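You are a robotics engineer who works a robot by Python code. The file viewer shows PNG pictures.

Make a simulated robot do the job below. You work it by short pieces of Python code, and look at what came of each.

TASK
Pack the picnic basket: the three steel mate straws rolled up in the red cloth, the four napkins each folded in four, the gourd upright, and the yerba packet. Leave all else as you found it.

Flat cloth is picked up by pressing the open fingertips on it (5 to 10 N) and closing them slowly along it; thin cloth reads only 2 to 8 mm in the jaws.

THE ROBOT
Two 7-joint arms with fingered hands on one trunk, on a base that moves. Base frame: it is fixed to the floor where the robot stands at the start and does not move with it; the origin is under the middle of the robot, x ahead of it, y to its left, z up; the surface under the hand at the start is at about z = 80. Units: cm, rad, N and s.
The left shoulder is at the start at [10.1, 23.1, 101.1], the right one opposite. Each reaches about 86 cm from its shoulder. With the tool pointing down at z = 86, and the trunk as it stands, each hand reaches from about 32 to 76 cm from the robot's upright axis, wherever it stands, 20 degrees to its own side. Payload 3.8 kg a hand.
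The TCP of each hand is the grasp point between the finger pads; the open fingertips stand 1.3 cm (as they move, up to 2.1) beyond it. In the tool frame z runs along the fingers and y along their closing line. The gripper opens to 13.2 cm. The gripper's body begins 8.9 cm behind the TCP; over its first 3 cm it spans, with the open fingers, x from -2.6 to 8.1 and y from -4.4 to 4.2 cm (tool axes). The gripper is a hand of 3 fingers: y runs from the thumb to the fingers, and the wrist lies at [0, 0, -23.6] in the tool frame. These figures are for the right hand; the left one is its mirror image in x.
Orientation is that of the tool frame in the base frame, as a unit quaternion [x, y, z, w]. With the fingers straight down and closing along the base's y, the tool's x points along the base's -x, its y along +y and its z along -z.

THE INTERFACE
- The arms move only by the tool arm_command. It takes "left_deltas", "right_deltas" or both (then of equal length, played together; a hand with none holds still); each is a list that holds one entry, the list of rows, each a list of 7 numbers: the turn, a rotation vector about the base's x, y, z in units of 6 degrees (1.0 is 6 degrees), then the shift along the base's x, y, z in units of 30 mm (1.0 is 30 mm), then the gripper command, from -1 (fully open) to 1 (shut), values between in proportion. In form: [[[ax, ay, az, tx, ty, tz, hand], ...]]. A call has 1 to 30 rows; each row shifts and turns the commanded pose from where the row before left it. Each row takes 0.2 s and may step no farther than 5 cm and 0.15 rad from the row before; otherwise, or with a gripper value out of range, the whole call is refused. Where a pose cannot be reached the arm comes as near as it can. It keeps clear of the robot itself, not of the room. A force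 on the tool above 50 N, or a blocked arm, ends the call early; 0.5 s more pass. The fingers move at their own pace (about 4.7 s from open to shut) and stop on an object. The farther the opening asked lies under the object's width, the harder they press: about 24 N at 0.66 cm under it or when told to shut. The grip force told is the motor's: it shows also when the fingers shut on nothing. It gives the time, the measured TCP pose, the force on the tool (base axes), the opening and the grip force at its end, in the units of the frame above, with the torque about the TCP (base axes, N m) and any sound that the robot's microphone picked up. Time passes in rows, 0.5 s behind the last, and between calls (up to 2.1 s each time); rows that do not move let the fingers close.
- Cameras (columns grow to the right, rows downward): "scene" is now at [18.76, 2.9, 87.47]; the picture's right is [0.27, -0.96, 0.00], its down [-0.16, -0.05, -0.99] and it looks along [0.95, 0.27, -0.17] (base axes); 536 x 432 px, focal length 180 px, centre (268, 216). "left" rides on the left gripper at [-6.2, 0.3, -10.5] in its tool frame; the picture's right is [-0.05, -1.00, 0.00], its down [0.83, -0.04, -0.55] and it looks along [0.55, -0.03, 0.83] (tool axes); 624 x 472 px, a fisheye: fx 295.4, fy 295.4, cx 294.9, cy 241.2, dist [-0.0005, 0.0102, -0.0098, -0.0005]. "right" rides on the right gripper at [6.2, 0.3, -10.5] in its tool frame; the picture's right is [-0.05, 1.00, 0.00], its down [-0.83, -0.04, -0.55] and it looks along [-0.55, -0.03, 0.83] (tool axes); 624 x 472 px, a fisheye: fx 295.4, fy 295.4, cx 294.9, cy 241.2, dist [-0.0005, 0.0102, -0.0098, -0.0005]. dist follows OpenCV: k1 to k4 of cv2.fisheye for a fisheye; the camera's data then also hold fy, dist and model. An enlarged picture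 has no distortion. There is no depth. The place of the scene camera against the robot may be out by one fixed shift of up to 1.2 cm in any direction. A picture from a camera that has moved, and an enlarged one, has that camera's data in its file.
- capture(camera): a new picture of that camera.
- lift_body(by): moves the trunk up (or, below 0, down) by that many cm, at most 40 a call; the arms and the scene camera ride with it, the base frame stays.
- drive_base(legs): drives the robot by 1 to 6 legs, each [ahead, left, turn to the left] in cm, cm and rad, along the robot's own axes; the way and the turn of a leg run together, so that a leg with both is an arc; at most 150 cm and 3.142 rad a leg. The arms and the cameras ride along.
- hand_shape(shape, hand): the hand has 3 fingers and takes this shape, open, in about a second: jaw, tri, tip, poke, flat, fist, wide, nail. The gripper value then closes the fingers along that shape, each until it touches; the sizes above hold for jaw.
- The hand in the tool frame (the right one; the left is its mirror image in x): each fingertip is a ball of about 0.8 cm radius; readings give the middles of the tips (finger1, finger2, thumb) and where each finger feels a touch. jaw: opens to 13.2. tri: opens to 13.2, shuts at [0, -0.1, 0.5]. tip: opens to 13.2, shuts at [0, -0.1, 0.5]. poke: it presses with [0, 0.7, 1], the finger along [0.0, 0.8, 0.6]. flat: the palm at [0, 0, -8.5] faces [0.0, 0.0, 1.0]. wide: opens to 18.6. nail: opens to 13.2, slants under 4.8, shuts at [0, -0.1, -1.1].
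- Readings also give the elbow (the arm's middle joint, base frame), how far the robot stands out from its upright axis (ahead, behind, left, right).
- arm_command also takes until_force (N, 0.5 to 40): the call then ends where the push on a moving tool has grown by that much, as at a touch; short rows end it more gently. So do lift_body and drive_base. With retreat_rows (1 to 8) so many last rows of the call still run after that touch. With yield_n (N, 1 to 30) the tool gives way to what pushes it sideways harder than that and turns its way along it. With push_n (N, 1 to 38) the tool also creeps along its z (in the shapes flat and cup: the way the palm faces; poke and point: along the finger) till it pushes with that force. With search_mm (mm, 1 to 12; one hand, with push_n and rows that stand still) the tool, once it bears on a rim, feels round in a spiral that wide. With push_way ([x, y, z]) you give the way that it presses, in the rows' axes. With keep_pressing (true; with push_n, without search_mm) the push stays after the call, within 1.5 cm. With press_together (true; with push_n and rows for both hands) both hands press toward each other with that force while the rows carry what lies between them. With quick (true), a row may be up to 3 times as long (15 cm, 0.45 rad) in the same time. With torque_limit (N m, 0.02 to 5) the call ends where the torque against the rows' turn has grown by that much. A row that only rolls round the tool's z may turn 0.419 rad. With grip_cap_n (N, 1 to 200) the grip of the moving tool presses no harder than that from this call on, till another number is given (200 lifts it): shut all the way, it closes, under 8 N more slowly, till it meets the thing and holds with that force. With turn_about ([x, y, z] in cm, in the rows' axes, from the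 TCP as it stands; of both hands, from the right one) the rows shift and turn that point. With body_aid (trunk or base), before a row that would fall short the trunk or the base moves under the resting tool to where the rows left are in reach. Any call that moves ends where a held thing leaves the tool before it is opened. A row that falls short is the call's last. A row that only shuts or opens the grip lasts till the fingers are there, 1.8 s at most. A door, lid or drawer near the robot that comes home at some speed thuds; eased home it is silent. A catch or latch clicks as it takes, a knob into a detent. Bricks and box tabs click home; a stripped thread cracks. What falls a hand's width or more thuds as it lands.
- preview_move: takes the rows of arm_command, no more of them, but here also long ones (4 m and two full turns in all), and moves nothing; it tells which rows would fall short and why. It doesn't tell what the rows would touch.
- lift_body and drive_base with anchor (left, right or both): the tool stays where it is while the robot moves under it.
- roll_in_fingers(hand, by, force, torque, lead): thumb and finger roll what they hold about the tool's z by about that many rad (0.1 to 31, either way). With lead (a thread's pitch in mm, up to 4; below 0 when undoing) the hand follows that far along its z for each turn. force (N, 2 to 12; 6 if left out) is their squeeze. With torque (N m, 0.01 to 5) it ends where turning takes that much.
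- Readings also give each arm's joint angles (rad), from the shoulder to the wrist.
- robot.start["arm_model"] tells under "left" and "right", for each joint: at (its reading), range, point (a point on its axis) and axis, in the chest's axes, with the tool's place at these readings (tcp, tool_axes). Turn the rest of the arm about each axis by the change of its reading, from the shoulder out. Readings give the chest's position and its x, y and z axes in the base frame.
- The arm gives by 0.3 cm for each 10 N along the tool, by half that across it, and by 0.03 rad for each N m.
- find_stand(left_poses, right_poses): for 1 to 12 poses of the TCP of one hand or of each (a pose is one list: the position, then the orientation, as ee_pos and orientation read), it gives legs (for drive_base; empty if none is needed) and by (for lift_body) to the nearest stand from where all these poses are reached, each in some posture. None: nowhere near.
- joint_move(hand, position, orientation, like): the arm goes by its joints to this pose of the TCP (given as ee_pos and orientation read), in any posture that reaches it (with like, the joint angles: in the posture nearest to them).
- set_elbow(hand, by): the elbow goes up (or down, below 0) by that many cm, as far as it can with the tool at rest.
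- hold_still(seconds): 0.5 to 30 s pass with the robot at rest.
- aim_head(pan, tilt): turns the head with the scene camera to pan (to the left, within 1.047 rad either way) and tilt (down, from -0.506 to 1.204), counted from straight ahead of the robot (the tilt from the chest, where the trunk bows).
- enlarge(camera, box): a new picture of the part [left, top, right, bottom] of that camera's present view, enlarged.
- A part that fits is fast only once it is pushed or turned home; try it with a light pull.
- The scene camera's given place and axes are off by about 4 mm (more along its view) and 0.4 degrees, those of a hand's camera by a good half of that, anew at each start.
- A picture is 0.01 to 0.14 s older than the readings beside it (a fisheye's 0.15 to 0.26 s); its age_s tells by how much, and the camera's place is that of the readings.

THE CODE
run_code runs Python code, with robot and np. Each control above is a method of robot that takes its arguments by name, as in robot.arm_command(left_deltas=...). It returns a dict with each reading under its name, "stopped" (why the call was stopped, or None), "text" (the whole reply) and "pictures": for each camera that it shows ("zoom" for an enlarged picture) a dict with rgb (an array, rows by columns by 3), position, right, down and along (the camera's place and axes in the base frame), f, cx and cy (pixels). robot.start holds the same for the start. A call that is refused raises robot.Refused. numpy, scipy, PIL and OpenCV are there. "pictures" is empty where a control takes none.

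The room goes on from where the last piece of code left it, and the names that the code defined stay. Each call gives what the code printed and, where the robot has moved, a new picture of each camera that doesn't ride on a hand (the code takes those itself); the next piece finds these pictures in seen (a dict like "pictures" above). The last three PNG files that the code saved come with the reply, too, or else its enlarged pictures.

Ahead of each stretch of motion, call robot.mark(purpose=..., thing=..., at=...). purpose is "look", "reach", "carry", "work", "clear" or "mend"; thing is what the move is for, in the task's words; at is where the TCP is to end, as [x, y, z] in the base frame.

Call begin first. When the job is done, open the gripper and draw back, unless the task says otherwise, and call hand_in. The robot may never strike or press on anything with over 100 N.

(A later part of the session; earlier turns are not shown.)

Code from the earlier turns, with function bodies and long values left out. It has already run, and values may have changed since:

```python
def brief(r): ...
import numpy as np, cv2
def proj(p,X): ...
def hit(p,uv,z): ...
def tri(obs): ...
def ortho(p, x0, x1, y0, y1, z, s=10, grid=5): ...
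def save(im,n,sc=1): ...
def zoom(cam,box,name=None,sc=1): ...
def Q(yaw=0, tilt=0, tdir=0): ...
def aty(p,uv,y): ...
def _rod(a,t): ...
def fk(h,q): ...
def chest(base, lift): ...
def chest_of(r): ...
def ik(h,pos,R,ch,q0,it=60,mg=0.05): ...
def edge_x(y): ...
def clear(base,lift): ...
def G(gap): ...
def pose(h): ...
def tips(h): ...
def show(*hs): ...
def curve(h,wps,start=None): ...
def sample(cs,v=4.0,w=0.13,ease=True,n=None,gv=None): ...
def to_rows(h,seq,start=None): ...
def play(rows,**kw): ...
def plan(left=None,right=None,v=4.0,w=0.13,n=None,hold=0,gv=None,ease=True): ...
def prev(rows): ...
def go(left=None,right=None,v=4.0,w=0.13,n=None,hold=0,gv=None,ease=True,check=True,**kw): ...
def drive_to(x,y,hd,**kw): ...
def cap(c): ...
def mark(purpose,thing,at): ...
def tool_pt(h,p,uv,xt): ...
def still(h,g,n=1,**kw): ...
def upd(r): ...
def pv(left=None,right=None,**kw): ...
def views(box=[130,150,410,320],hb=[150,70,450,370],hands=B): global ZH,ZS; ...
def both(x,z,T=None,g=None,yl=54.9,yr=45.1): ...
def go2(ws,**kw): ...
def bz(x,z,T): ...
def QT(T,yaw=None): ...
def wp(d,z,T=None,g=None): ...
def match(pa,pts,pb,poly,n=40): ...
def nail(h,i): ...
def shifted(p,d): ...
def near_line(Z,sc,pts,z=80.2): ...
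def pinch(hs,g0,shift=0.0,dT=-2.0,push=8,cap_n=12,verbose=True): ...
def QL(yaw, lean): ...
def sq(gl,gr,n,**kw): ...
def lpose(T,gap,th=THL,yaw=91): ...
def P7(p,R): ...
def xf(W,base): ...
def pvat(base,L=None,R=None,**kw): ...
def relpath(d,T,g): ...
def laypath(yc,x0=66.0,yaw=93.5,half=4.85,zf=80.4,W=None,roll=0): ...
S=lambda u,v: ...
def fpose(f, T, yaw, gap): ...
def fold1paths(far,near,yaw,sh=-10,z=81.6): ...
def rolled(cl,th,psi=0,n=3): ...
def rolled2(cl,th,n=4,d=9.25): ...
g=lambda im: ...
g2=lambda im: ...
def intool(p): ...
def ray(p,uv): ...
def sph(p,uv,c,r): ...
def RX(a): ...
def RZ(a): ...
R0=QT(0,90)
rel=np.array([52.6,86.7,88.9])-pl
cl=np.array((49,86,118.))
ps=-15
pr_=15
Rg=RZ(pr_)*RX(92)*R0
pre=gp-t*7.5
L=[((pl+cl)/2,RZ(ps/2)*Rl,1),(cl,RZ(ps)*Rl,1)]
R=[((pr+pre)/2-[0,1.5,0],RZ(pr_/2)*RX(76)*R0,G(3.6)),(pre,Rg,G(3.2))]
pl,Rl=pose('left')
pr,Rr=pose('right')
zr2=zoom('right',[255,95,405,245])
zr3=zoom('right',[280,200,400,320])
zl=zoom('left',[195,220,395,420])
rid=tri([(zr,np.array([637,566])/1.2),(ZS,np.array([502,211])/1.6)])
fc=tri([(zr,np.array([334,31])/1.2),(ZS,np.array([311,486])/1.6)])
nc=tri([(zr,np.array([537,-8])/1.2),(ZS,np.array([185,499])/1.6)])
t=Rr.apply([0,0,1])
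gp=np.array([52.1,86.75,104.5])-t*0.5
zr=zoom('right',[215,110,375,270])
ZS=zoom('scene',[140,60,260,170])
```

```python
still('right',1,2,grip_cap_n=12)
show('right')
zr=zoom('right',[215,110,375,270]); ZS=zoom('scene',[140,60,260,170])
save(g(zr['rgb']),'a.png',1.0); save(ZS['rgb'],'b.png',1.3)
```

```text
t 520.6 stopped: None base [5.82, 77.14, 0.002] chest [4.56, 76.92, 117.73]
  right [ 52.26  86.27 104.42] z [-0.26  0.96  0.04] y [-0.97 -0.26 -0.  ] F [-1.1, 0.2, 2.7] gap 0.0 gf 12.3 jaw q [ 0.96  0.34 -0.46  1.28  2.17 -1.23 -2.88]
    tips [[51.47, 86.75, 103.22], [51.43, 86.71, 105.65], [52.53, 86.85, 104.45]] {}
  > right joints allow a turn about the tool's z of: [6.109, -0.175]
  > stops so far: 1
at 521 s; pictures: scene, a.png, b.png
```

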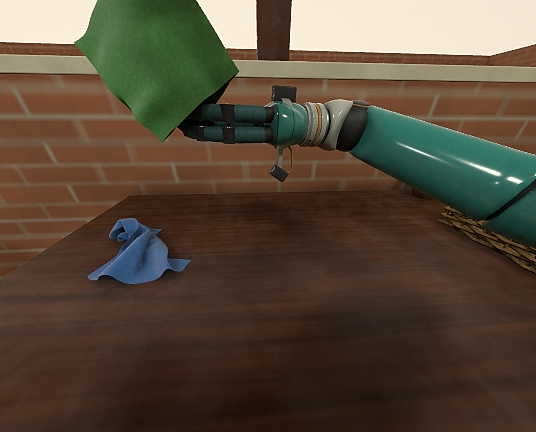

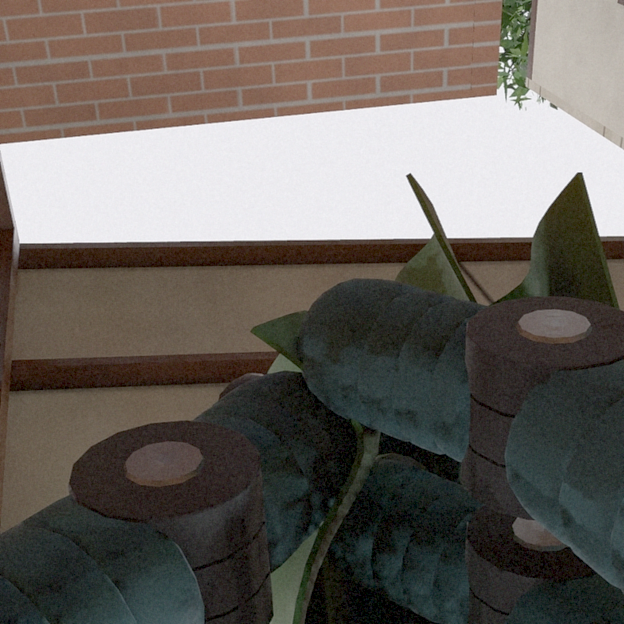

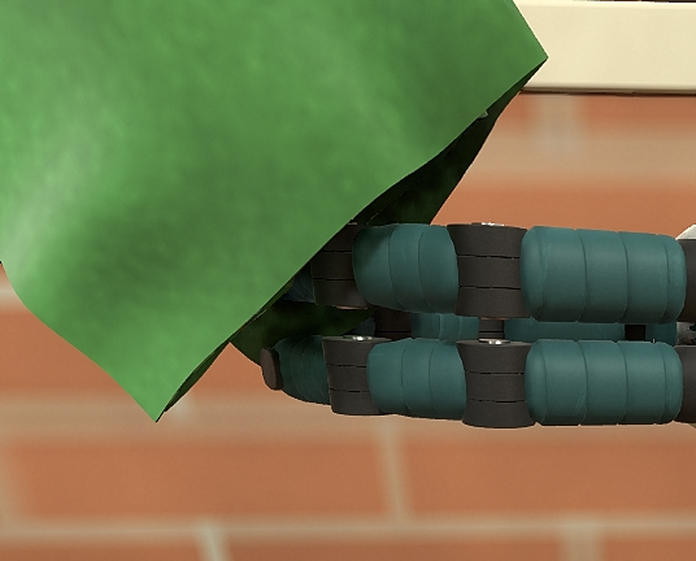

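```python
pl,Rl=pose('left'); pr,Rr=pose('right')
r1=np.array([51.5,81,108.5]); r2=np.array([50.5,74,114.]); r3=np.array([50,68,118.])
R=[(r1,RZ(10)*RX(62)*R0,1),(r2,RZ(5)*RX(30)*R0,1),(r3,R0,1)]
L=[(r1+[-2.2,5.5,11.3],RZ(-10)*RX(38)*R0,1),(r2+[-1,10.5,6],RZ(-5)*RX(14)*R0,1),(r3+[0,12,-2],RX(-12)*R0,1)]
print(pv(L,R))
L2=[(r3+[0,12.8,-1.8],RX(-14)*R0,G(1.5)),(r3+[0,15,-1],RX(-18)*R0,G(3.2)),(r3+[0,21,-5],RX(-45)*R0,G(4.5))]
print(pv(L+L2,R+[R[-1]]*3))
```

```text
(14, ['every row is in reach'])
(19, ['every row is in reach'])
at 521 s; pictures: scene
```

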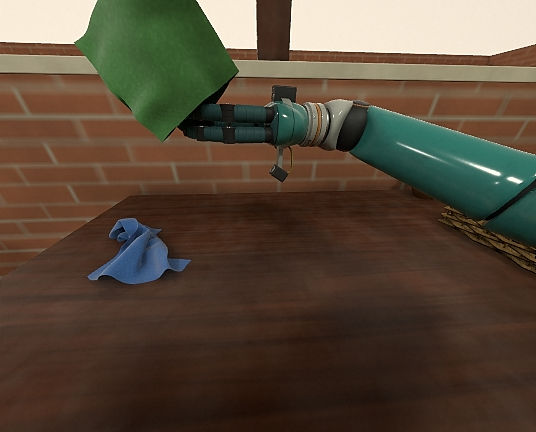

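```python
mark('mend','green napkin',r3)
go(left=L,right=R)
show('left','right')
upd(robot.aim_head(pan=-0.1,tilt=0.15))
zr=zoom('right',[170,90,420,340]); ZS=zoom('scene',[140,20,420,300])
save(zr['rgb'],'a.png',1.0); save(ZS['rgb'],'b.png',1.3)
```

```text
t 524.0 stopped: None base [5.82, 77.14, 0.002] chest [4.56, 76.91, 117.76]
  left [ 50.03  80.02 116.08] z [ 0.   -0.22 -0.98] y [-1. -0. -0.] F [0.0, 0.0, 0.5] gap 0.4 gf 12.0 jaw q [ 2.37  0.89 -1.8   1.58 -0.76  1.28  0.99]
    tips [[49.31, 81.09, 115.48], [49.44, 78.72, 115.9], [50.76, 80.03, 115.95]] {}
  right [ 49.94  67.98 118.09] z [ 0.  0. -1.] y [-1.  0.  0.] F [-0.3, 0.5, 0.0] gap 0.0 gf 12.3 jaw q [ 1.96  0.85 -1.1   1.53  1.92 -1.89 -1.94]
    tips [[49.43, 66.78, 117.64], [49.26, 69.19, 117.41], [50.35, 67.99, 117.6]] {}
  > left joints allow a turn about the tool's z of: [4.189, -2.443]
  > right joints allow a turn about the tool's z of: [5.585, -1.047]
  > stops so far: 1
at 525 s; pictures: scene, a.png, b.png
```

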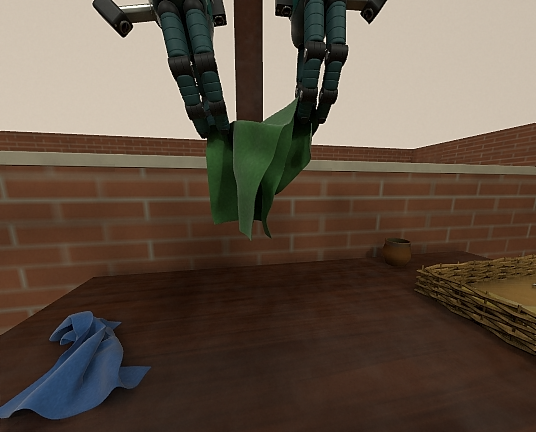

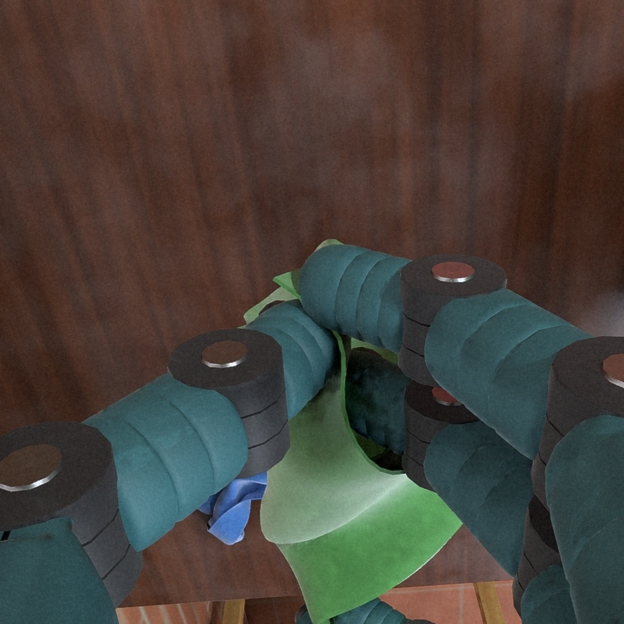

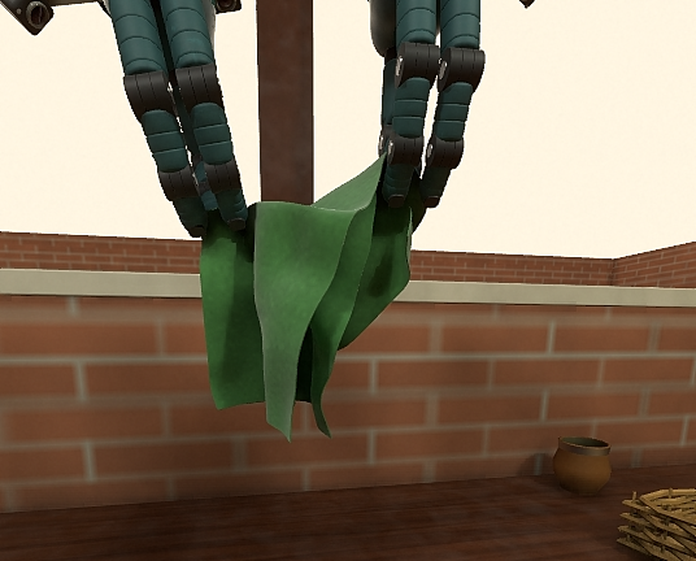

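```python
L2=[(r3+[0,12.3,-1.8],RX(-13)*R0,G(1.6)),(r3+[0,15,-1.5],RX(-20)*R0,G(3.4)),(r3+[0,20,-8],RX(-45)*R0,G(4.5)),(r3+[0,19,-15],RX(-62)*R0,G(4.5))]
print(pv(L2))
mark('mend','green napkin',L2[-1][0])
go(left=L2[:1],n=2); go(left=L2[1:],hold=2)
show('left','right')
zl=zoom('left',[150,60,450,360]); ZS=zoom('scene',[160,80,420,340]); zr=zoom('right',[170,90,420,340])
save(np.hstack([zl['rgb'],zr['rgb']]),'a.png',1.0); save(ZS['rgb'],'b.png',1.6)
```

```text
(8, ['every row is in reach'])
t 529.0 stopped: None base [5.82, 77.14, 0.002] chest [4.62, 76.92, 117.69]
  left [ 50.05  86.95 103.08] z [ 0.01 -0.88 -0.47] y [-1.   -0.01  0.  ] F [0.0, 0.8, 0.5] gap 4.5 gf 0.1 jaw q [ 1.55  1.36 -1.55  1.86 -0.3   0.71  0.07]
    tips [[47.02, 87.02, 101.83], [46.98, 85.96, 103.95], [53.11, 86.56, 102.87]] {}
  right [ 49.93  68.   118.05] z [ 0.  0. -1.] y [-1.  0.  0.] F [0.4, 0.2, 0.2] gap 0.0 gf 12.2 jaw q [ 1.96  0.85 -1.1   1.53  1.92 -1.89 -1.94]
    tips [[49.42, 66.8, 117.6], [49.25, 69.21, 117.37], [50.34, 68.01, 117.56]] {}
  > left joints allow a turn about the tool's z of: [3.665, -3.665]
  > stops so far: 1
at 529 s; pictures: scene, a.png, b.png
```

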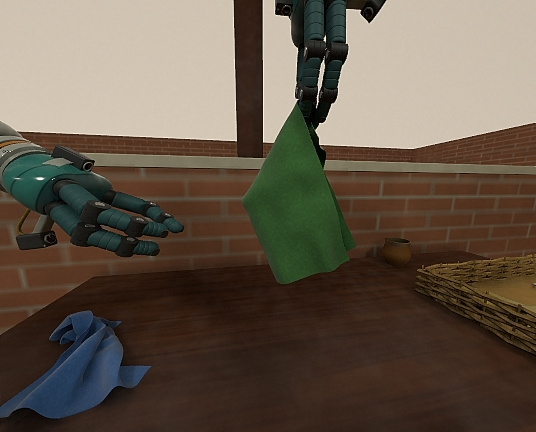

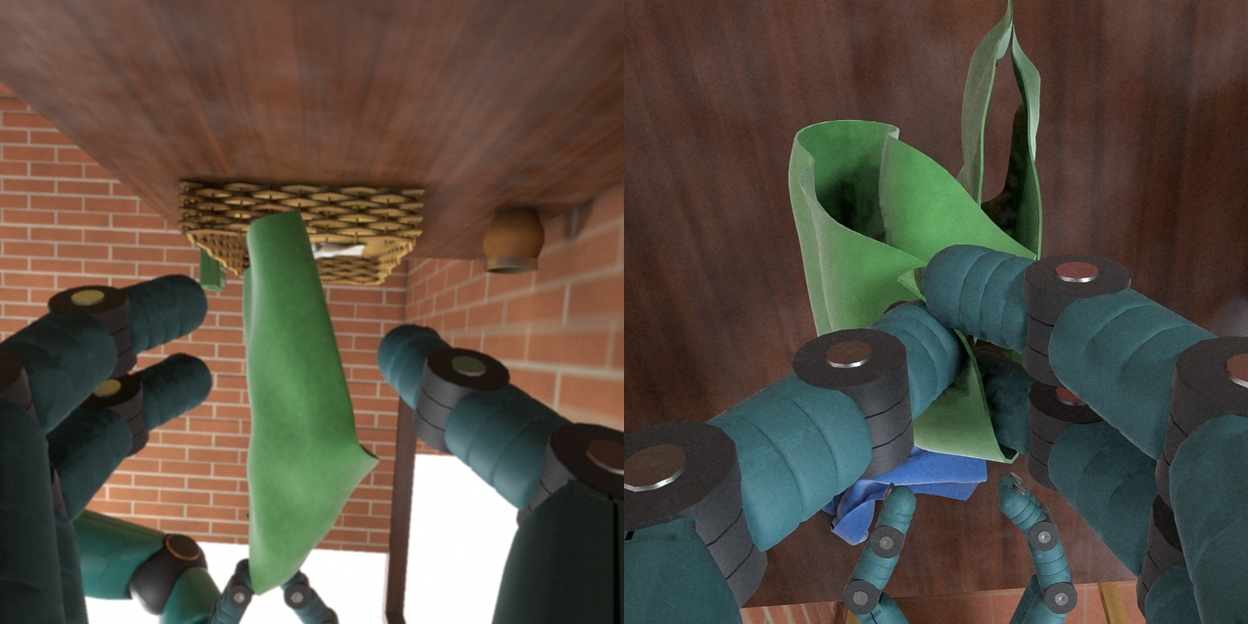

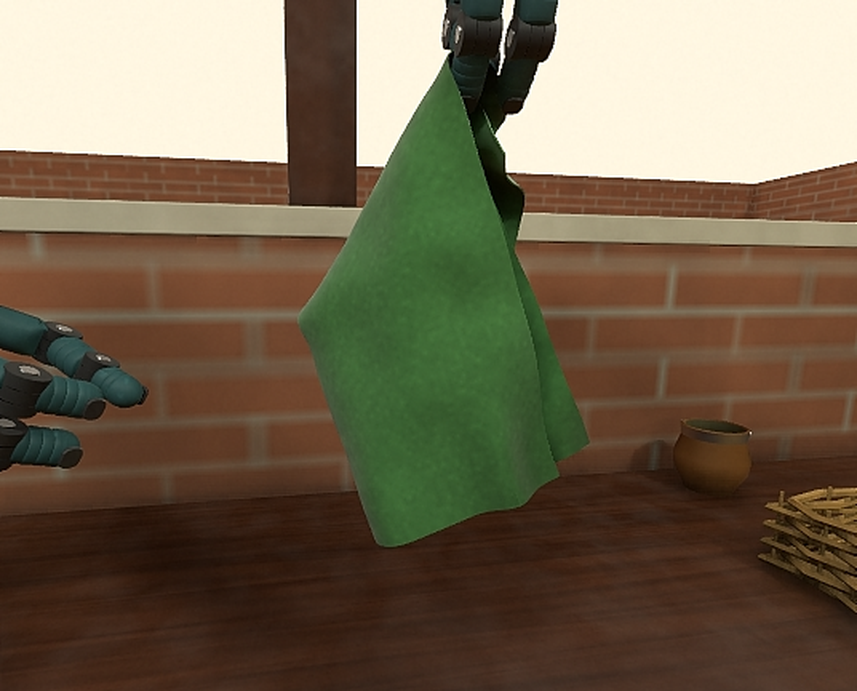

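```python
zr=zoom('right',[220,50,380,230]); ZS=zoom('scene',[270,90,370,200]); ZS2=zoom('scene',[270,200,370,295])
save(zr['rgb'],'a.png',1.4); save(np.hstack([g(ZS['rgb']),g(ZS2['rgb'])]),'b.png',1.2)
```

```text
at 532 s; pictures: a.png, b.png
```

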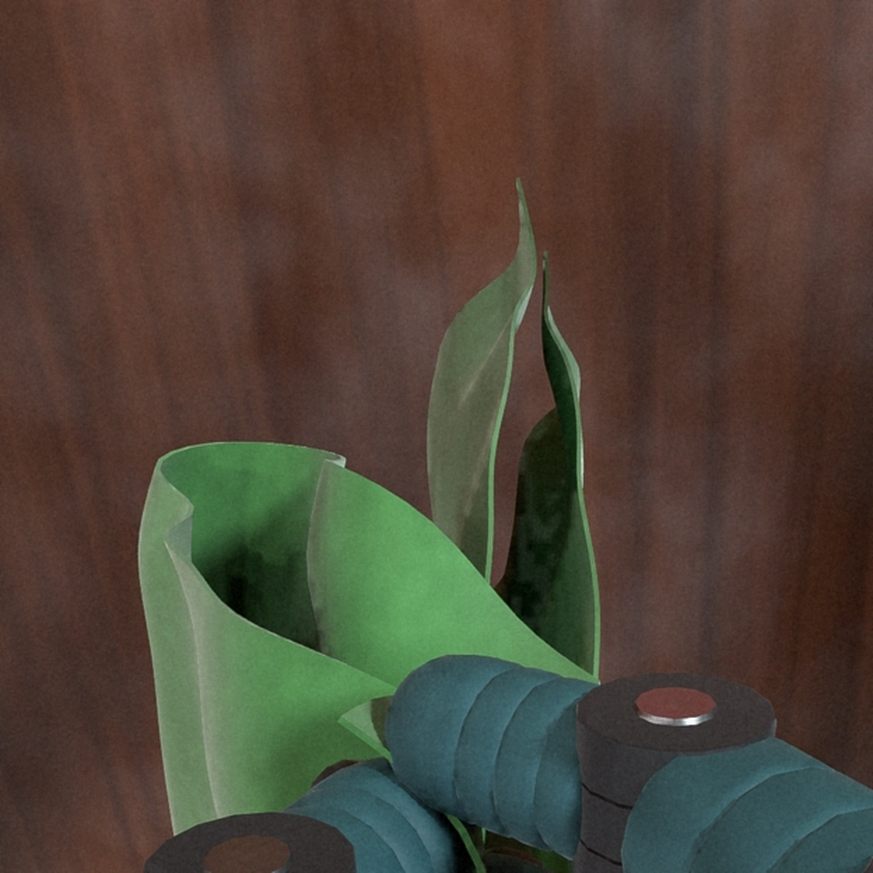

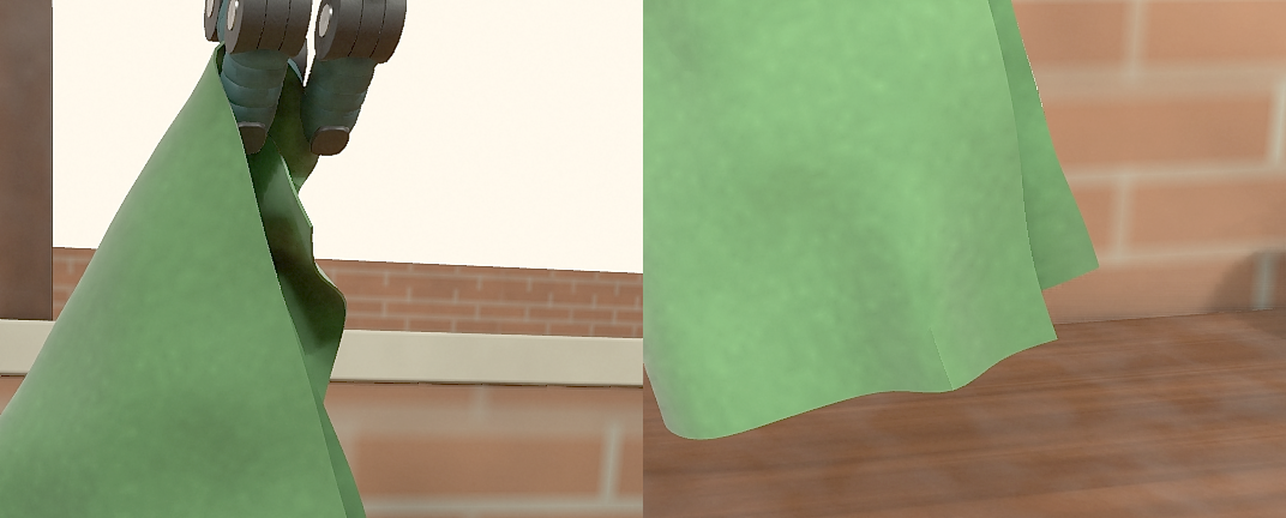

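```python
pr,Rr=pose('right'); pl,Rl=pose('left')
O,e1=tri([(zr,np.array([546,252])/1.4),(ZS2,np.array([1056-643,338])/1.2)]); I_,e2=tri([(zr,np.array([518,178])/1.4),(ZS2,np.array([1098-643,266])/1.2)])
print(O,e1,I_,e2)
for psi,r4 in [(-135,(54,70,120)),(-135,(52,74,120)),(-150,(52,72,120))]:
    r4=np.array(r4,float); Ic=r4+RZ(psi).apply(I_-pr); Rg=RZ(180+psi)*RX(-70)*R0; t=Rg.apply([0,0,1])
    gp=Ic+[0,0,1.3]+t*0.6
    R=[(pr+(r4-pr)*f,RZ(psi*f)*R0,1) for f in (1/3,2/3,1)]
    L=[(pl+(gp-t*7-pl)*f,RZ((180+psi)*f)*RX(-62-8*f)*R0,G(3.4)) for f in (1/3,2/3,1)]
    print(psi,r4,Ic.round(1),pv(L,R,w=0.15),pv(L+[(gp,Rg,0)],R+[R[-1]]))
```

```text
[47.08 64.57 99.85] [0.59 0.59] [ 47.82  63.2  101.28] [0.64 0.64]
-135 [ 54.  70. 120.] [ 52.1  74.9 103.2] (17, ['every row is in reach']) (21, ['every row is in reach'])
-135 [ 52.  74. 120.] [ 50.1  78.9 103.2] (17, ['left hand would fall short: row 15, 16 (row 15: joint 3, 4 at its end (1 is at the shoulder); short by 0.3 cm and 0.035 rad; another posture of the arm reaches the last pose; with body_aid the robot looks for a place from which the rows are in reach)']) (21, ['every row is in reach'])
-150 [ 52.  72. 120.] [ 51.4  77.2 103.2] (19, ['every row is in reach']) (23, ['every row is in reach'])
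at 534 s; pictures: scene
```

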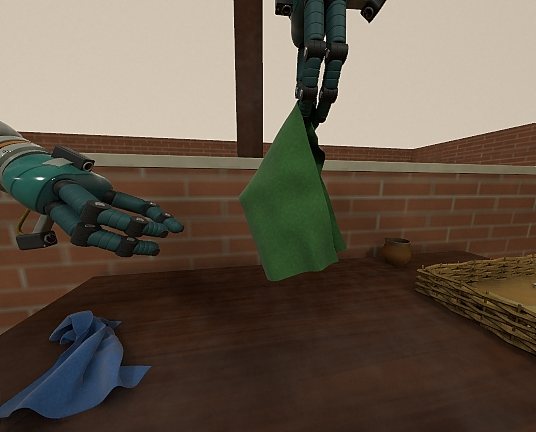

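```python
psi=-145; r4=np.array((53,71,120.)); Ic=r4+RZ(psi).apply(I_-pr+[0,0.6,0]); Rg=RZ(180+psi)*RX(-70)*R0; t=Rg.apply([0,0,1])
gp=Ic+[0,0,1.3]+t*0.6
R=[(pr+(r4-pr)*f,RZ(psi*f)*R0,1) for f in (1/3,2/3,1)]
L=[(pl+(gp-t*7-pl)*f,RZ((180+psi)*f)*RX(-62-8*f)*R0,G(3.4)) for f in (1/3,2/3,1)]
print(pv(L,R,w=0.15))
mark('mend','green napkin',gp-t*7)
go(left=L,right=R,w=0.15)
show('left','right')
def look3(sb=[220,90,400,300],lb=[170,90,420,340],rb=[170,60,420,310]):
    global zl,zr,ZS
    zl=zoom('left',lb); zr=zoom('right',rb); ZS=zoom('scene',sb)
    save(np.hstack([zl['rgb'],zr['rgb']]),'a.png',1.0); save(ZS['rgb'],'b.png',1.6)
look3()
```

```text
(18, ['every row is in reach'])
t 538.0 stopped: None base [5.81, 77.14, 0.002] chest [4.57, 76.91, 117.75]
  left [ 48.81  80.6  106.64] z [ 0.54 -0.77 -0.34] y [-0.82 -0.57 -0.  ] F [-1.2, -0.6, 1.4] gap 3.56 gf 0.1 jaw q [ 1.78  1.35 -1.79  2.42 -0.17 -0.41  0.27]
    tips [[46.86, 79.12, 105.42], [47.22, 78.3, 107.58], [51.16, 81.7, 106.57]] {}
  right [ 53.01  71.04 119.95] z [-0.  0. -1.] y [ 0.82  0.57 -0.  ] F [0.0, 0.0, -0.1] gap 0.0 gf 12.2 jaw q [ 2.29  0.77 -1.6   1.29  2.18 -1.68  0.36]
    tips [[52.79, 72.34, 119.36], [54.17, 70.43, 119.36], [52.81, 70.83, 119.5]] {}
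  > left joints allow a turn about the tool's z of: [4.189, -5.061]
  > right joints allow a turn about the tool's z of: [2.967, -3.491]
  > stops so far: 1
at 538 s; pictures: scene, a.png, b.png
```

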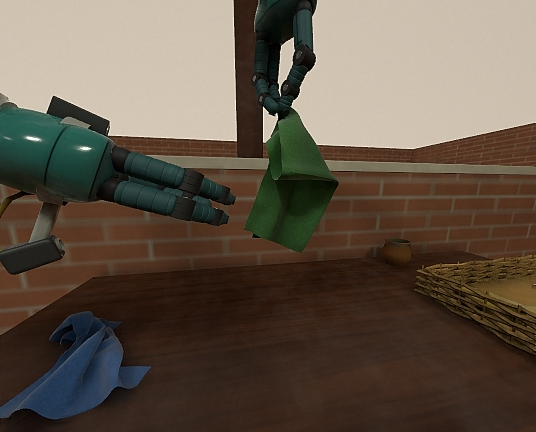

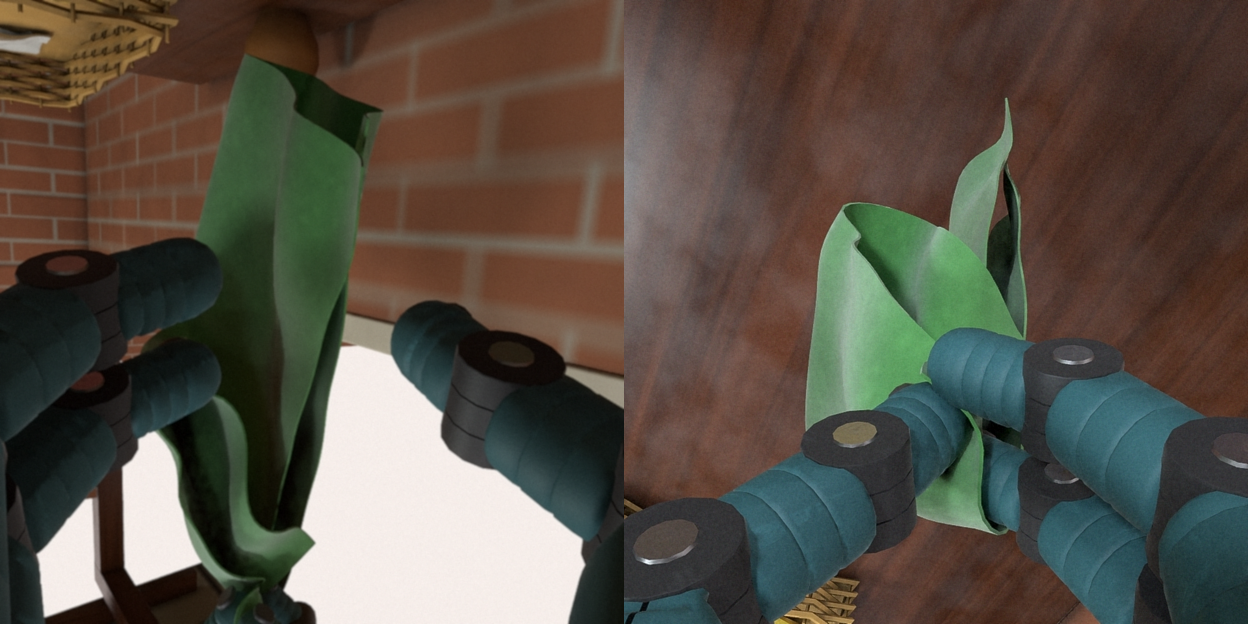

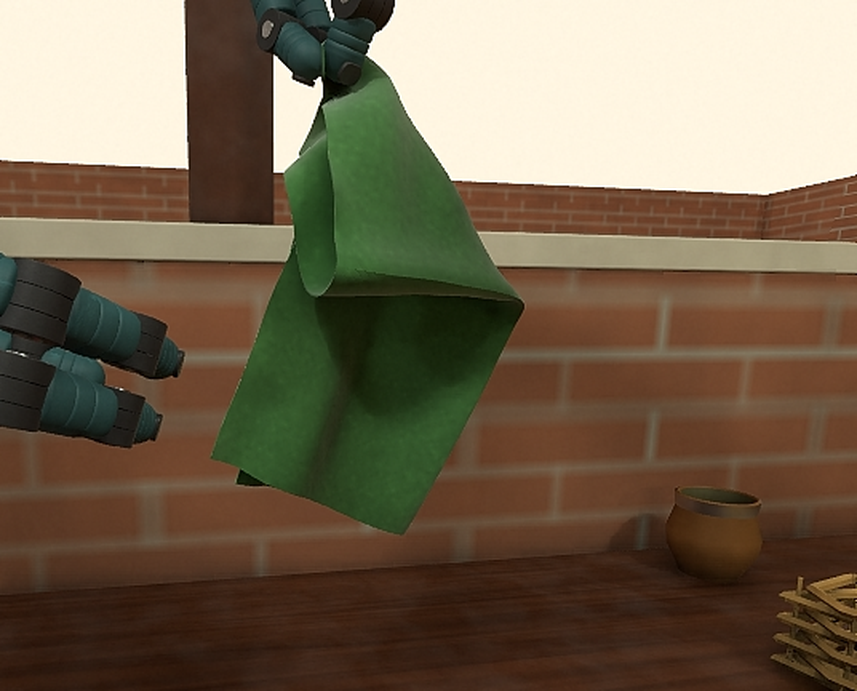

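```python
upd(robot.hold_still(seconds=1.5))
look3(sb=[225,170,325,260],lb=[230,70,370,210],rb=[270,70,390,190])
```

```text
at 542 s; pictures: scene, a.png, b.png
```

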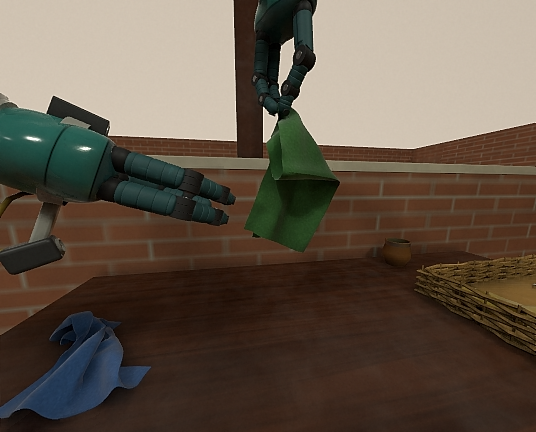

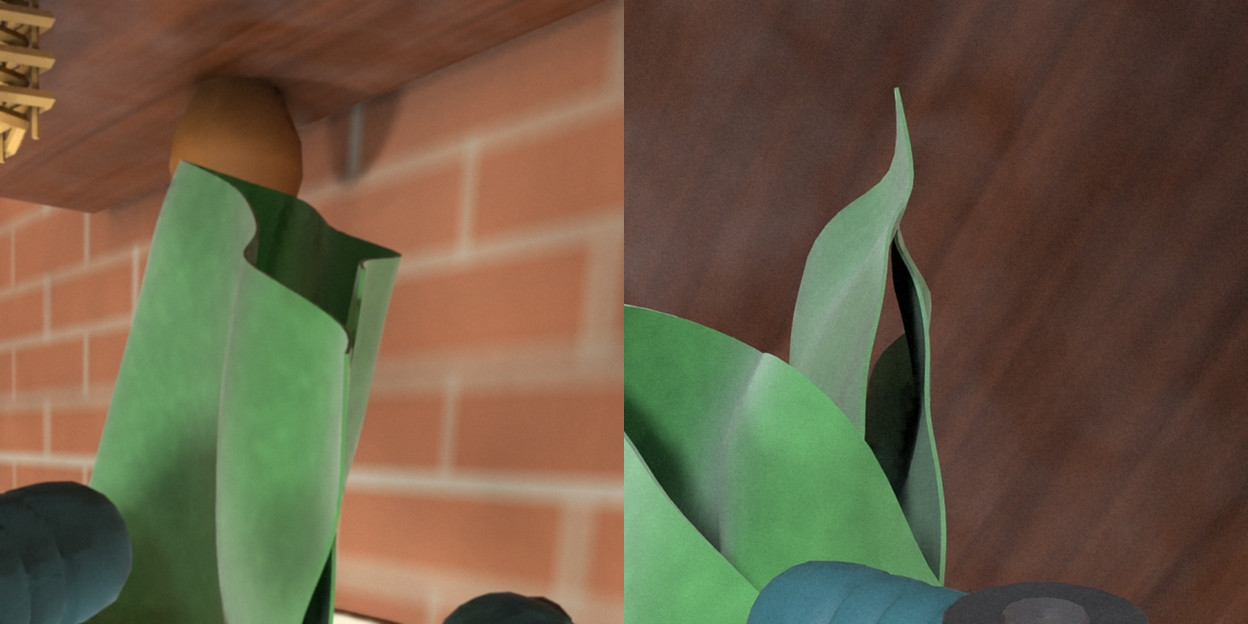

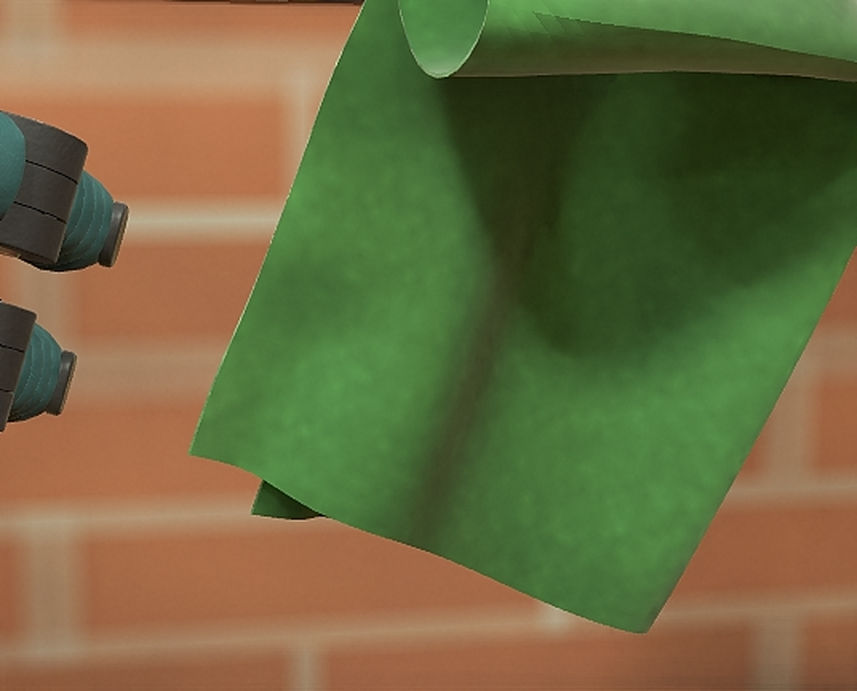

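```python
pr,Rr=pose('right'); pl,Rl=pose('left')
I_,e=tri([(zl,(348,352)),(zr,(897-624,88)),(ZS,np.array([190,455])/1.6)]); print(I_,e,Rl.inv().apply(I_-pl))
I2,e=tri([(zl,(348,352)),(ZS,np.array([190,455])/1.6)]); print(I2,e,Rl.inv().apply(I2-pl))
I3,e=tri([(zl,(348,352)),(zr,(897-624,88))]); print(I3,e,Rl.inv().apply(I3-pl))
O,e=tri([(zl,(362,263)),(ZS,np.array([251,515])/1.6)]); print(O,e,Rl.inv().apply(O-pl))
E,e=tri([(zl,(338,520)),(ZS,np.array([262,270])/1.6)]); print(E,e,Rl.inv().apply(E-pl))
```

```text
[ 52.41  76.76 102.96] [0.31 0.05 0.32] [-1.67 -0.76  6.15]
[ 52.52  76.72 102.94] [0.31 0.31] [-1.65 -0.82  6.25]
[ 52.39  76.78 102.65] [0. 0.] [-1.97 -0.75  6.23]
[ 53.59  75.59 101.45] [0.32 0.32] [-2.53 -1.05  8.2 ]
[ 53.75  75.22 105.89] [0.73 0.73] [ 1.78 -0.98  7.05]
at 542 s; pictures: none, as the robot has not moved
```

```python
gp=pl+Rl.apply([-0.3,-0.8,7.0])
mark('mend','green napkin',gp)
go(left=[(pl+Rl.apply([-0.25,-0.7,3.5]),Rl,G(3.0)),(gp,Rl,G(2.2))],v=2.0)
still('left',1,2,grip_cap_n=15)
show('left','right')
look3(sb=[205,150,345,270],lb=[215,110,375,270],rb=[230,60,430,260])
```

```text
t 544.5 stopped: None base [5.82, 77.14, 0.002] chest [4.58, 76.92, 117.75]
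  left [ 53.17  75.74 103.98] z [ 0.54 -0.77 -0.34] y [-0.82 -0.57 -0.  ] F [-1.2, -0.9, 1.2] gap 0.0 gf 13.6 jaw q [ 1.72  1.12 -1.75  2.22 -0.17 -0.45  0.28]
    tips [[53.01, 75.26, 102.61], [53.41, 74.58, 104.87], [54.05, 75.79, 103.79]] {}
  right [ 53.01  71.04 119.92] z [-0.  0. -1.] y [ 0.82  0.58 -0.  ] F [0.1, 0.1, -0.2] gap 0.0 gf 11.7 jaw q [ 2.29  0.77 -1.6   1.29  2.18 -1.68  0.36]
    tips [[52.79, 72.34, 119.33], [54.17, 70.43, 119.33], [52.81, 70.82, 119.47]] {}
  > left joints allow a turn about the tool's z of: [4.363, -5.061]
  > stops so far: 1
at 545 s; pictures: scene, a.png, b.png
```

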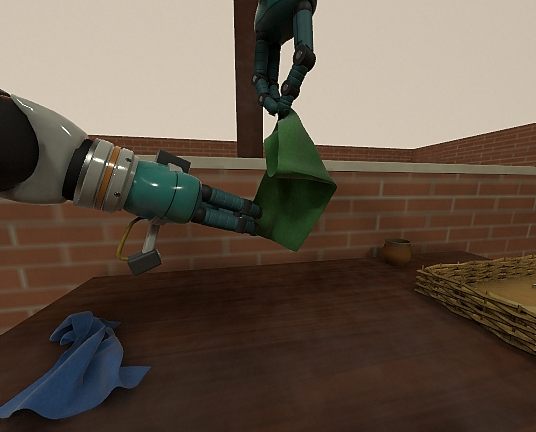

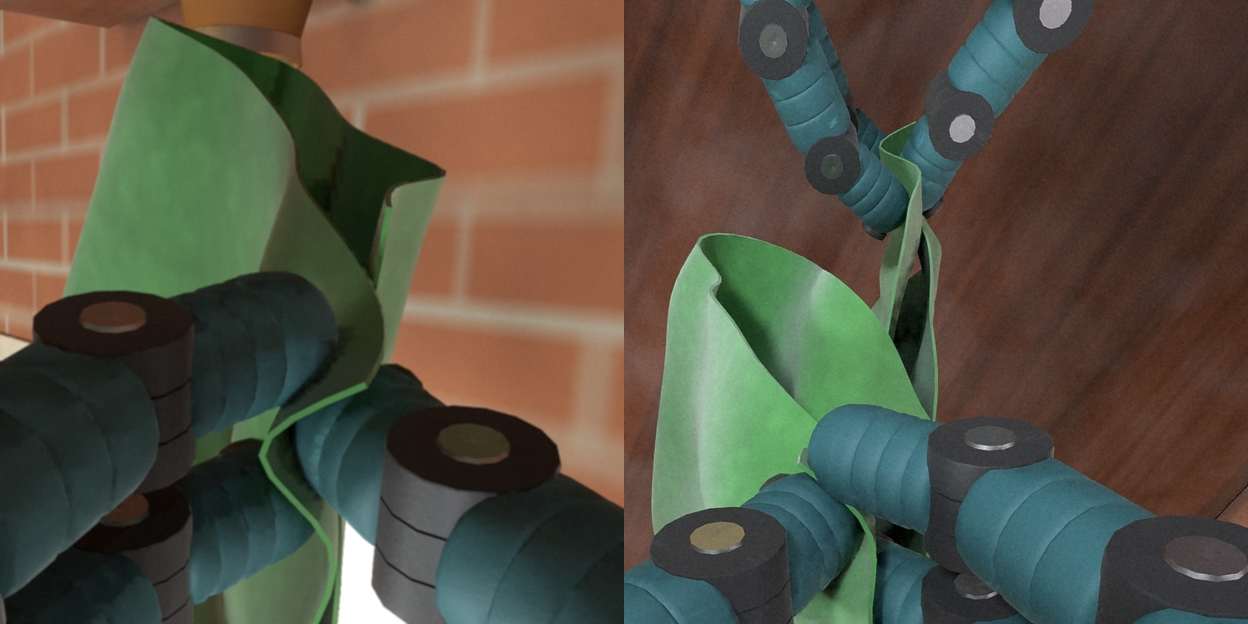

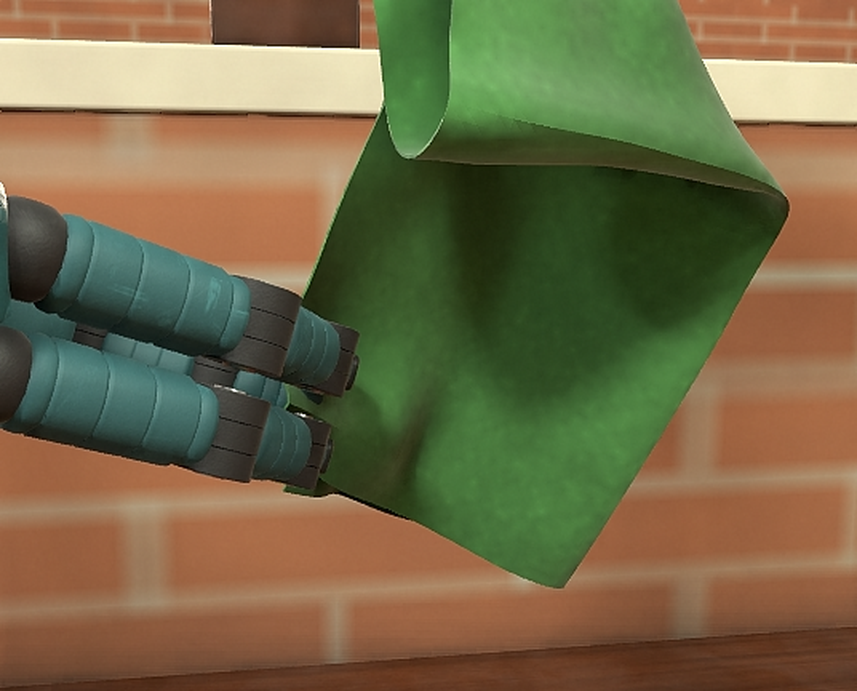

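```python
pl,Rl=pose('left')
mark('mend','green napkin',pl+[-2,5,-4])
go(left=[(pl+[-2,5,-4],Rl,1)],n=8,until_force=4)
show('left','right')
look3(sb=[190,90,370,320],lb=[170,90,420,340],rb=[170,60,420,310])
```

```text
t 548.1 stopped: None base [5.81, 77.14, 0.002] chest [4.6, 76.93, 117.72]
  left [ 51.13  80.77 100.01] z [ 0.54 -0.77 -0.34] y [-0.82 -0.57  0.  ] F [-0.9, -0.8, 1.2] gap 0.0 gf 14.9 jaw q [ 1.52  1.26 -1.71  2.27 -0.4  -0.4   0.34]
    tips [[51.17, 80.64, 98.68], [51.56, 79.9, 100.9], [51.77, 80.62, 99.84]] {}
  right [ 53.    71.06 119.94] z [-0.  0. -1.] y [ 0.82  0.57 -0.  ] F [0.1, 0.2, 0.1] gap 0.0 gf 12.2 jaw q [ 2.29  0.77 -1.59  1.29  2.18 -1.68  0.36]
    tips [[52.78, 72.36, 119.35], [54.16, 70.45, 119.35], [52.8, 70.85, 119.49]] {}
  > left joints allow a turn about the tool's z of: [4.189, -5.236]
  > stops so far: 1
at 548 s; pictures: scene, a.png, b.png
```

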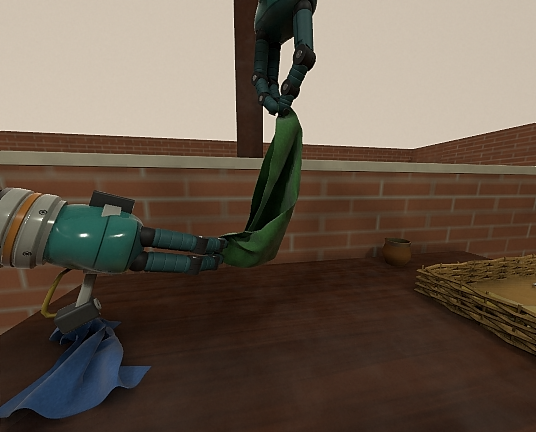

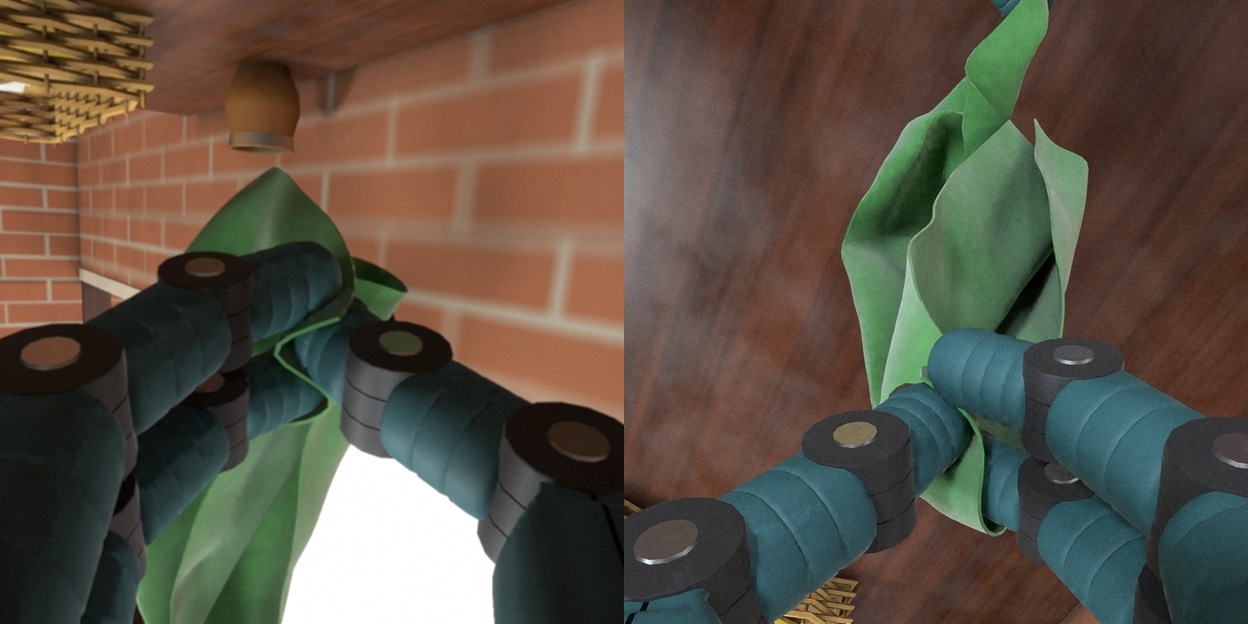

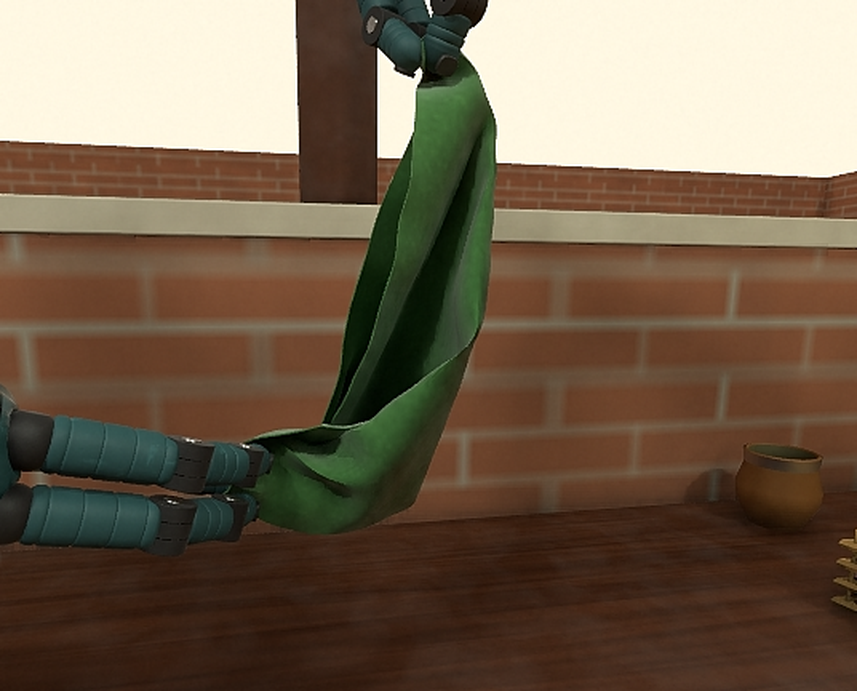

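```python
pl,Rl=pose('left'); t=Rl.apply([0,0,1])
go(left=[(pl,Rl,G(1.2)),(pl-t*1.0+[0,0,1.5],Rl,G(3.4))],n=6)
upd(robot.hold_still(seconds=2.0))
show('left','right')
look3(sb=[200,90,380,340],lb=[170,50,420,300],rb=[170,60,420,310])
```

```text
t 552.4 stopped: None base [5.82, 77.14, 0.002] chest [4.62, 76.92, 117.72]
  left [ 50.64  81.47 101.8 ] z [ 0.54 -0.77 -0.34] y [-0.82 -0.57  0.  ] F [-1.0, -1.3, 0.9] gap 3.41 gf 0.0 jaw q [ 1.57  1.31 -1.72  2.31 -0.36 -0.38  0.33]
    tips [[48.58, 79.96, 100.51], [49.14, 79.34, 102.81], [53.06, 82.64, 101.68]] {}
  right [ 53.01  71.04 119.92] z [-0.  0. -1.] y [ 0.82  0.57 -0.  ] F [-0.1, 0.1, 0.1] gap 0.0 gf 12.1 jaw q [ 2.29  0.77 -1.59  1.29  2.18 -1.68  0.36]
    tips [[52.79, 72.34, 119.33], [54.17, 70.43, 119.33], [52.81, 70.83, 119.47]] {}
  > stops so far: 1
at 553 s; pictures: scene, a.png, b.png
```

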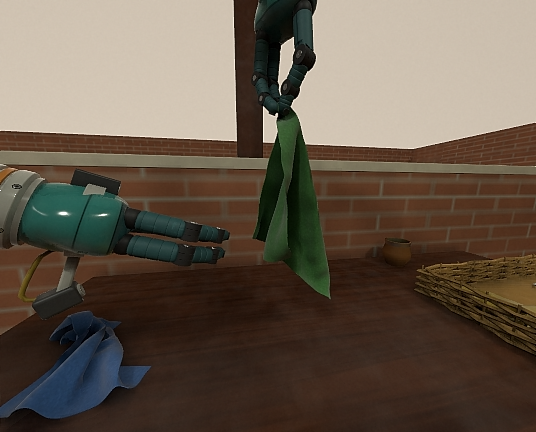

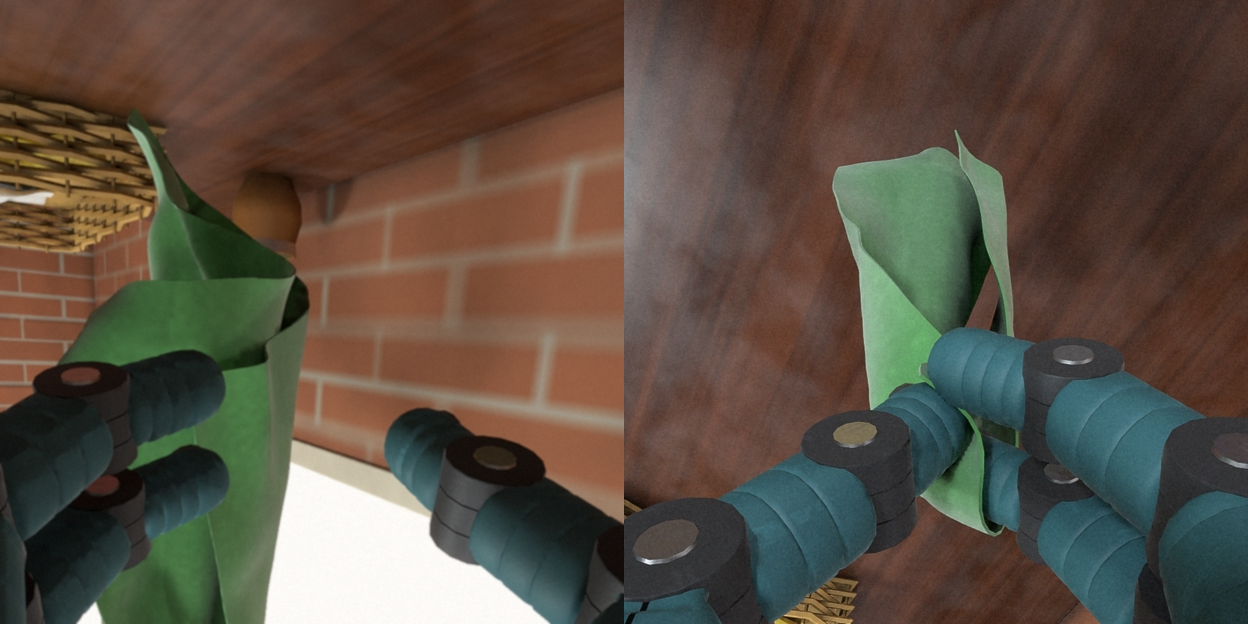

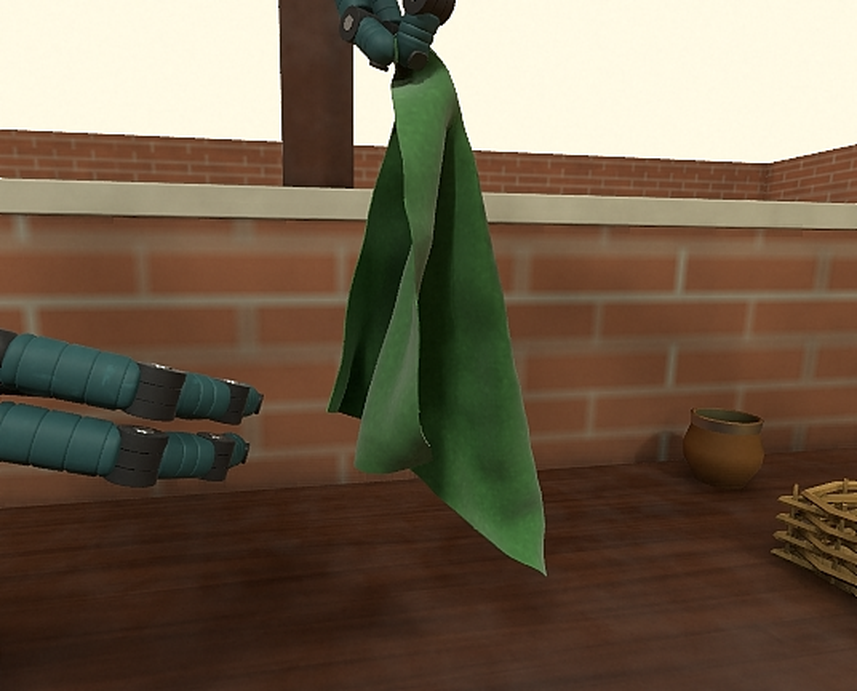

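```python
look3(sb=[230,185,310,275],lb=[225,130,335,240],rb=[260,85,360,185])
```

```text
at 555 s; pictures: a.png, b.png
```

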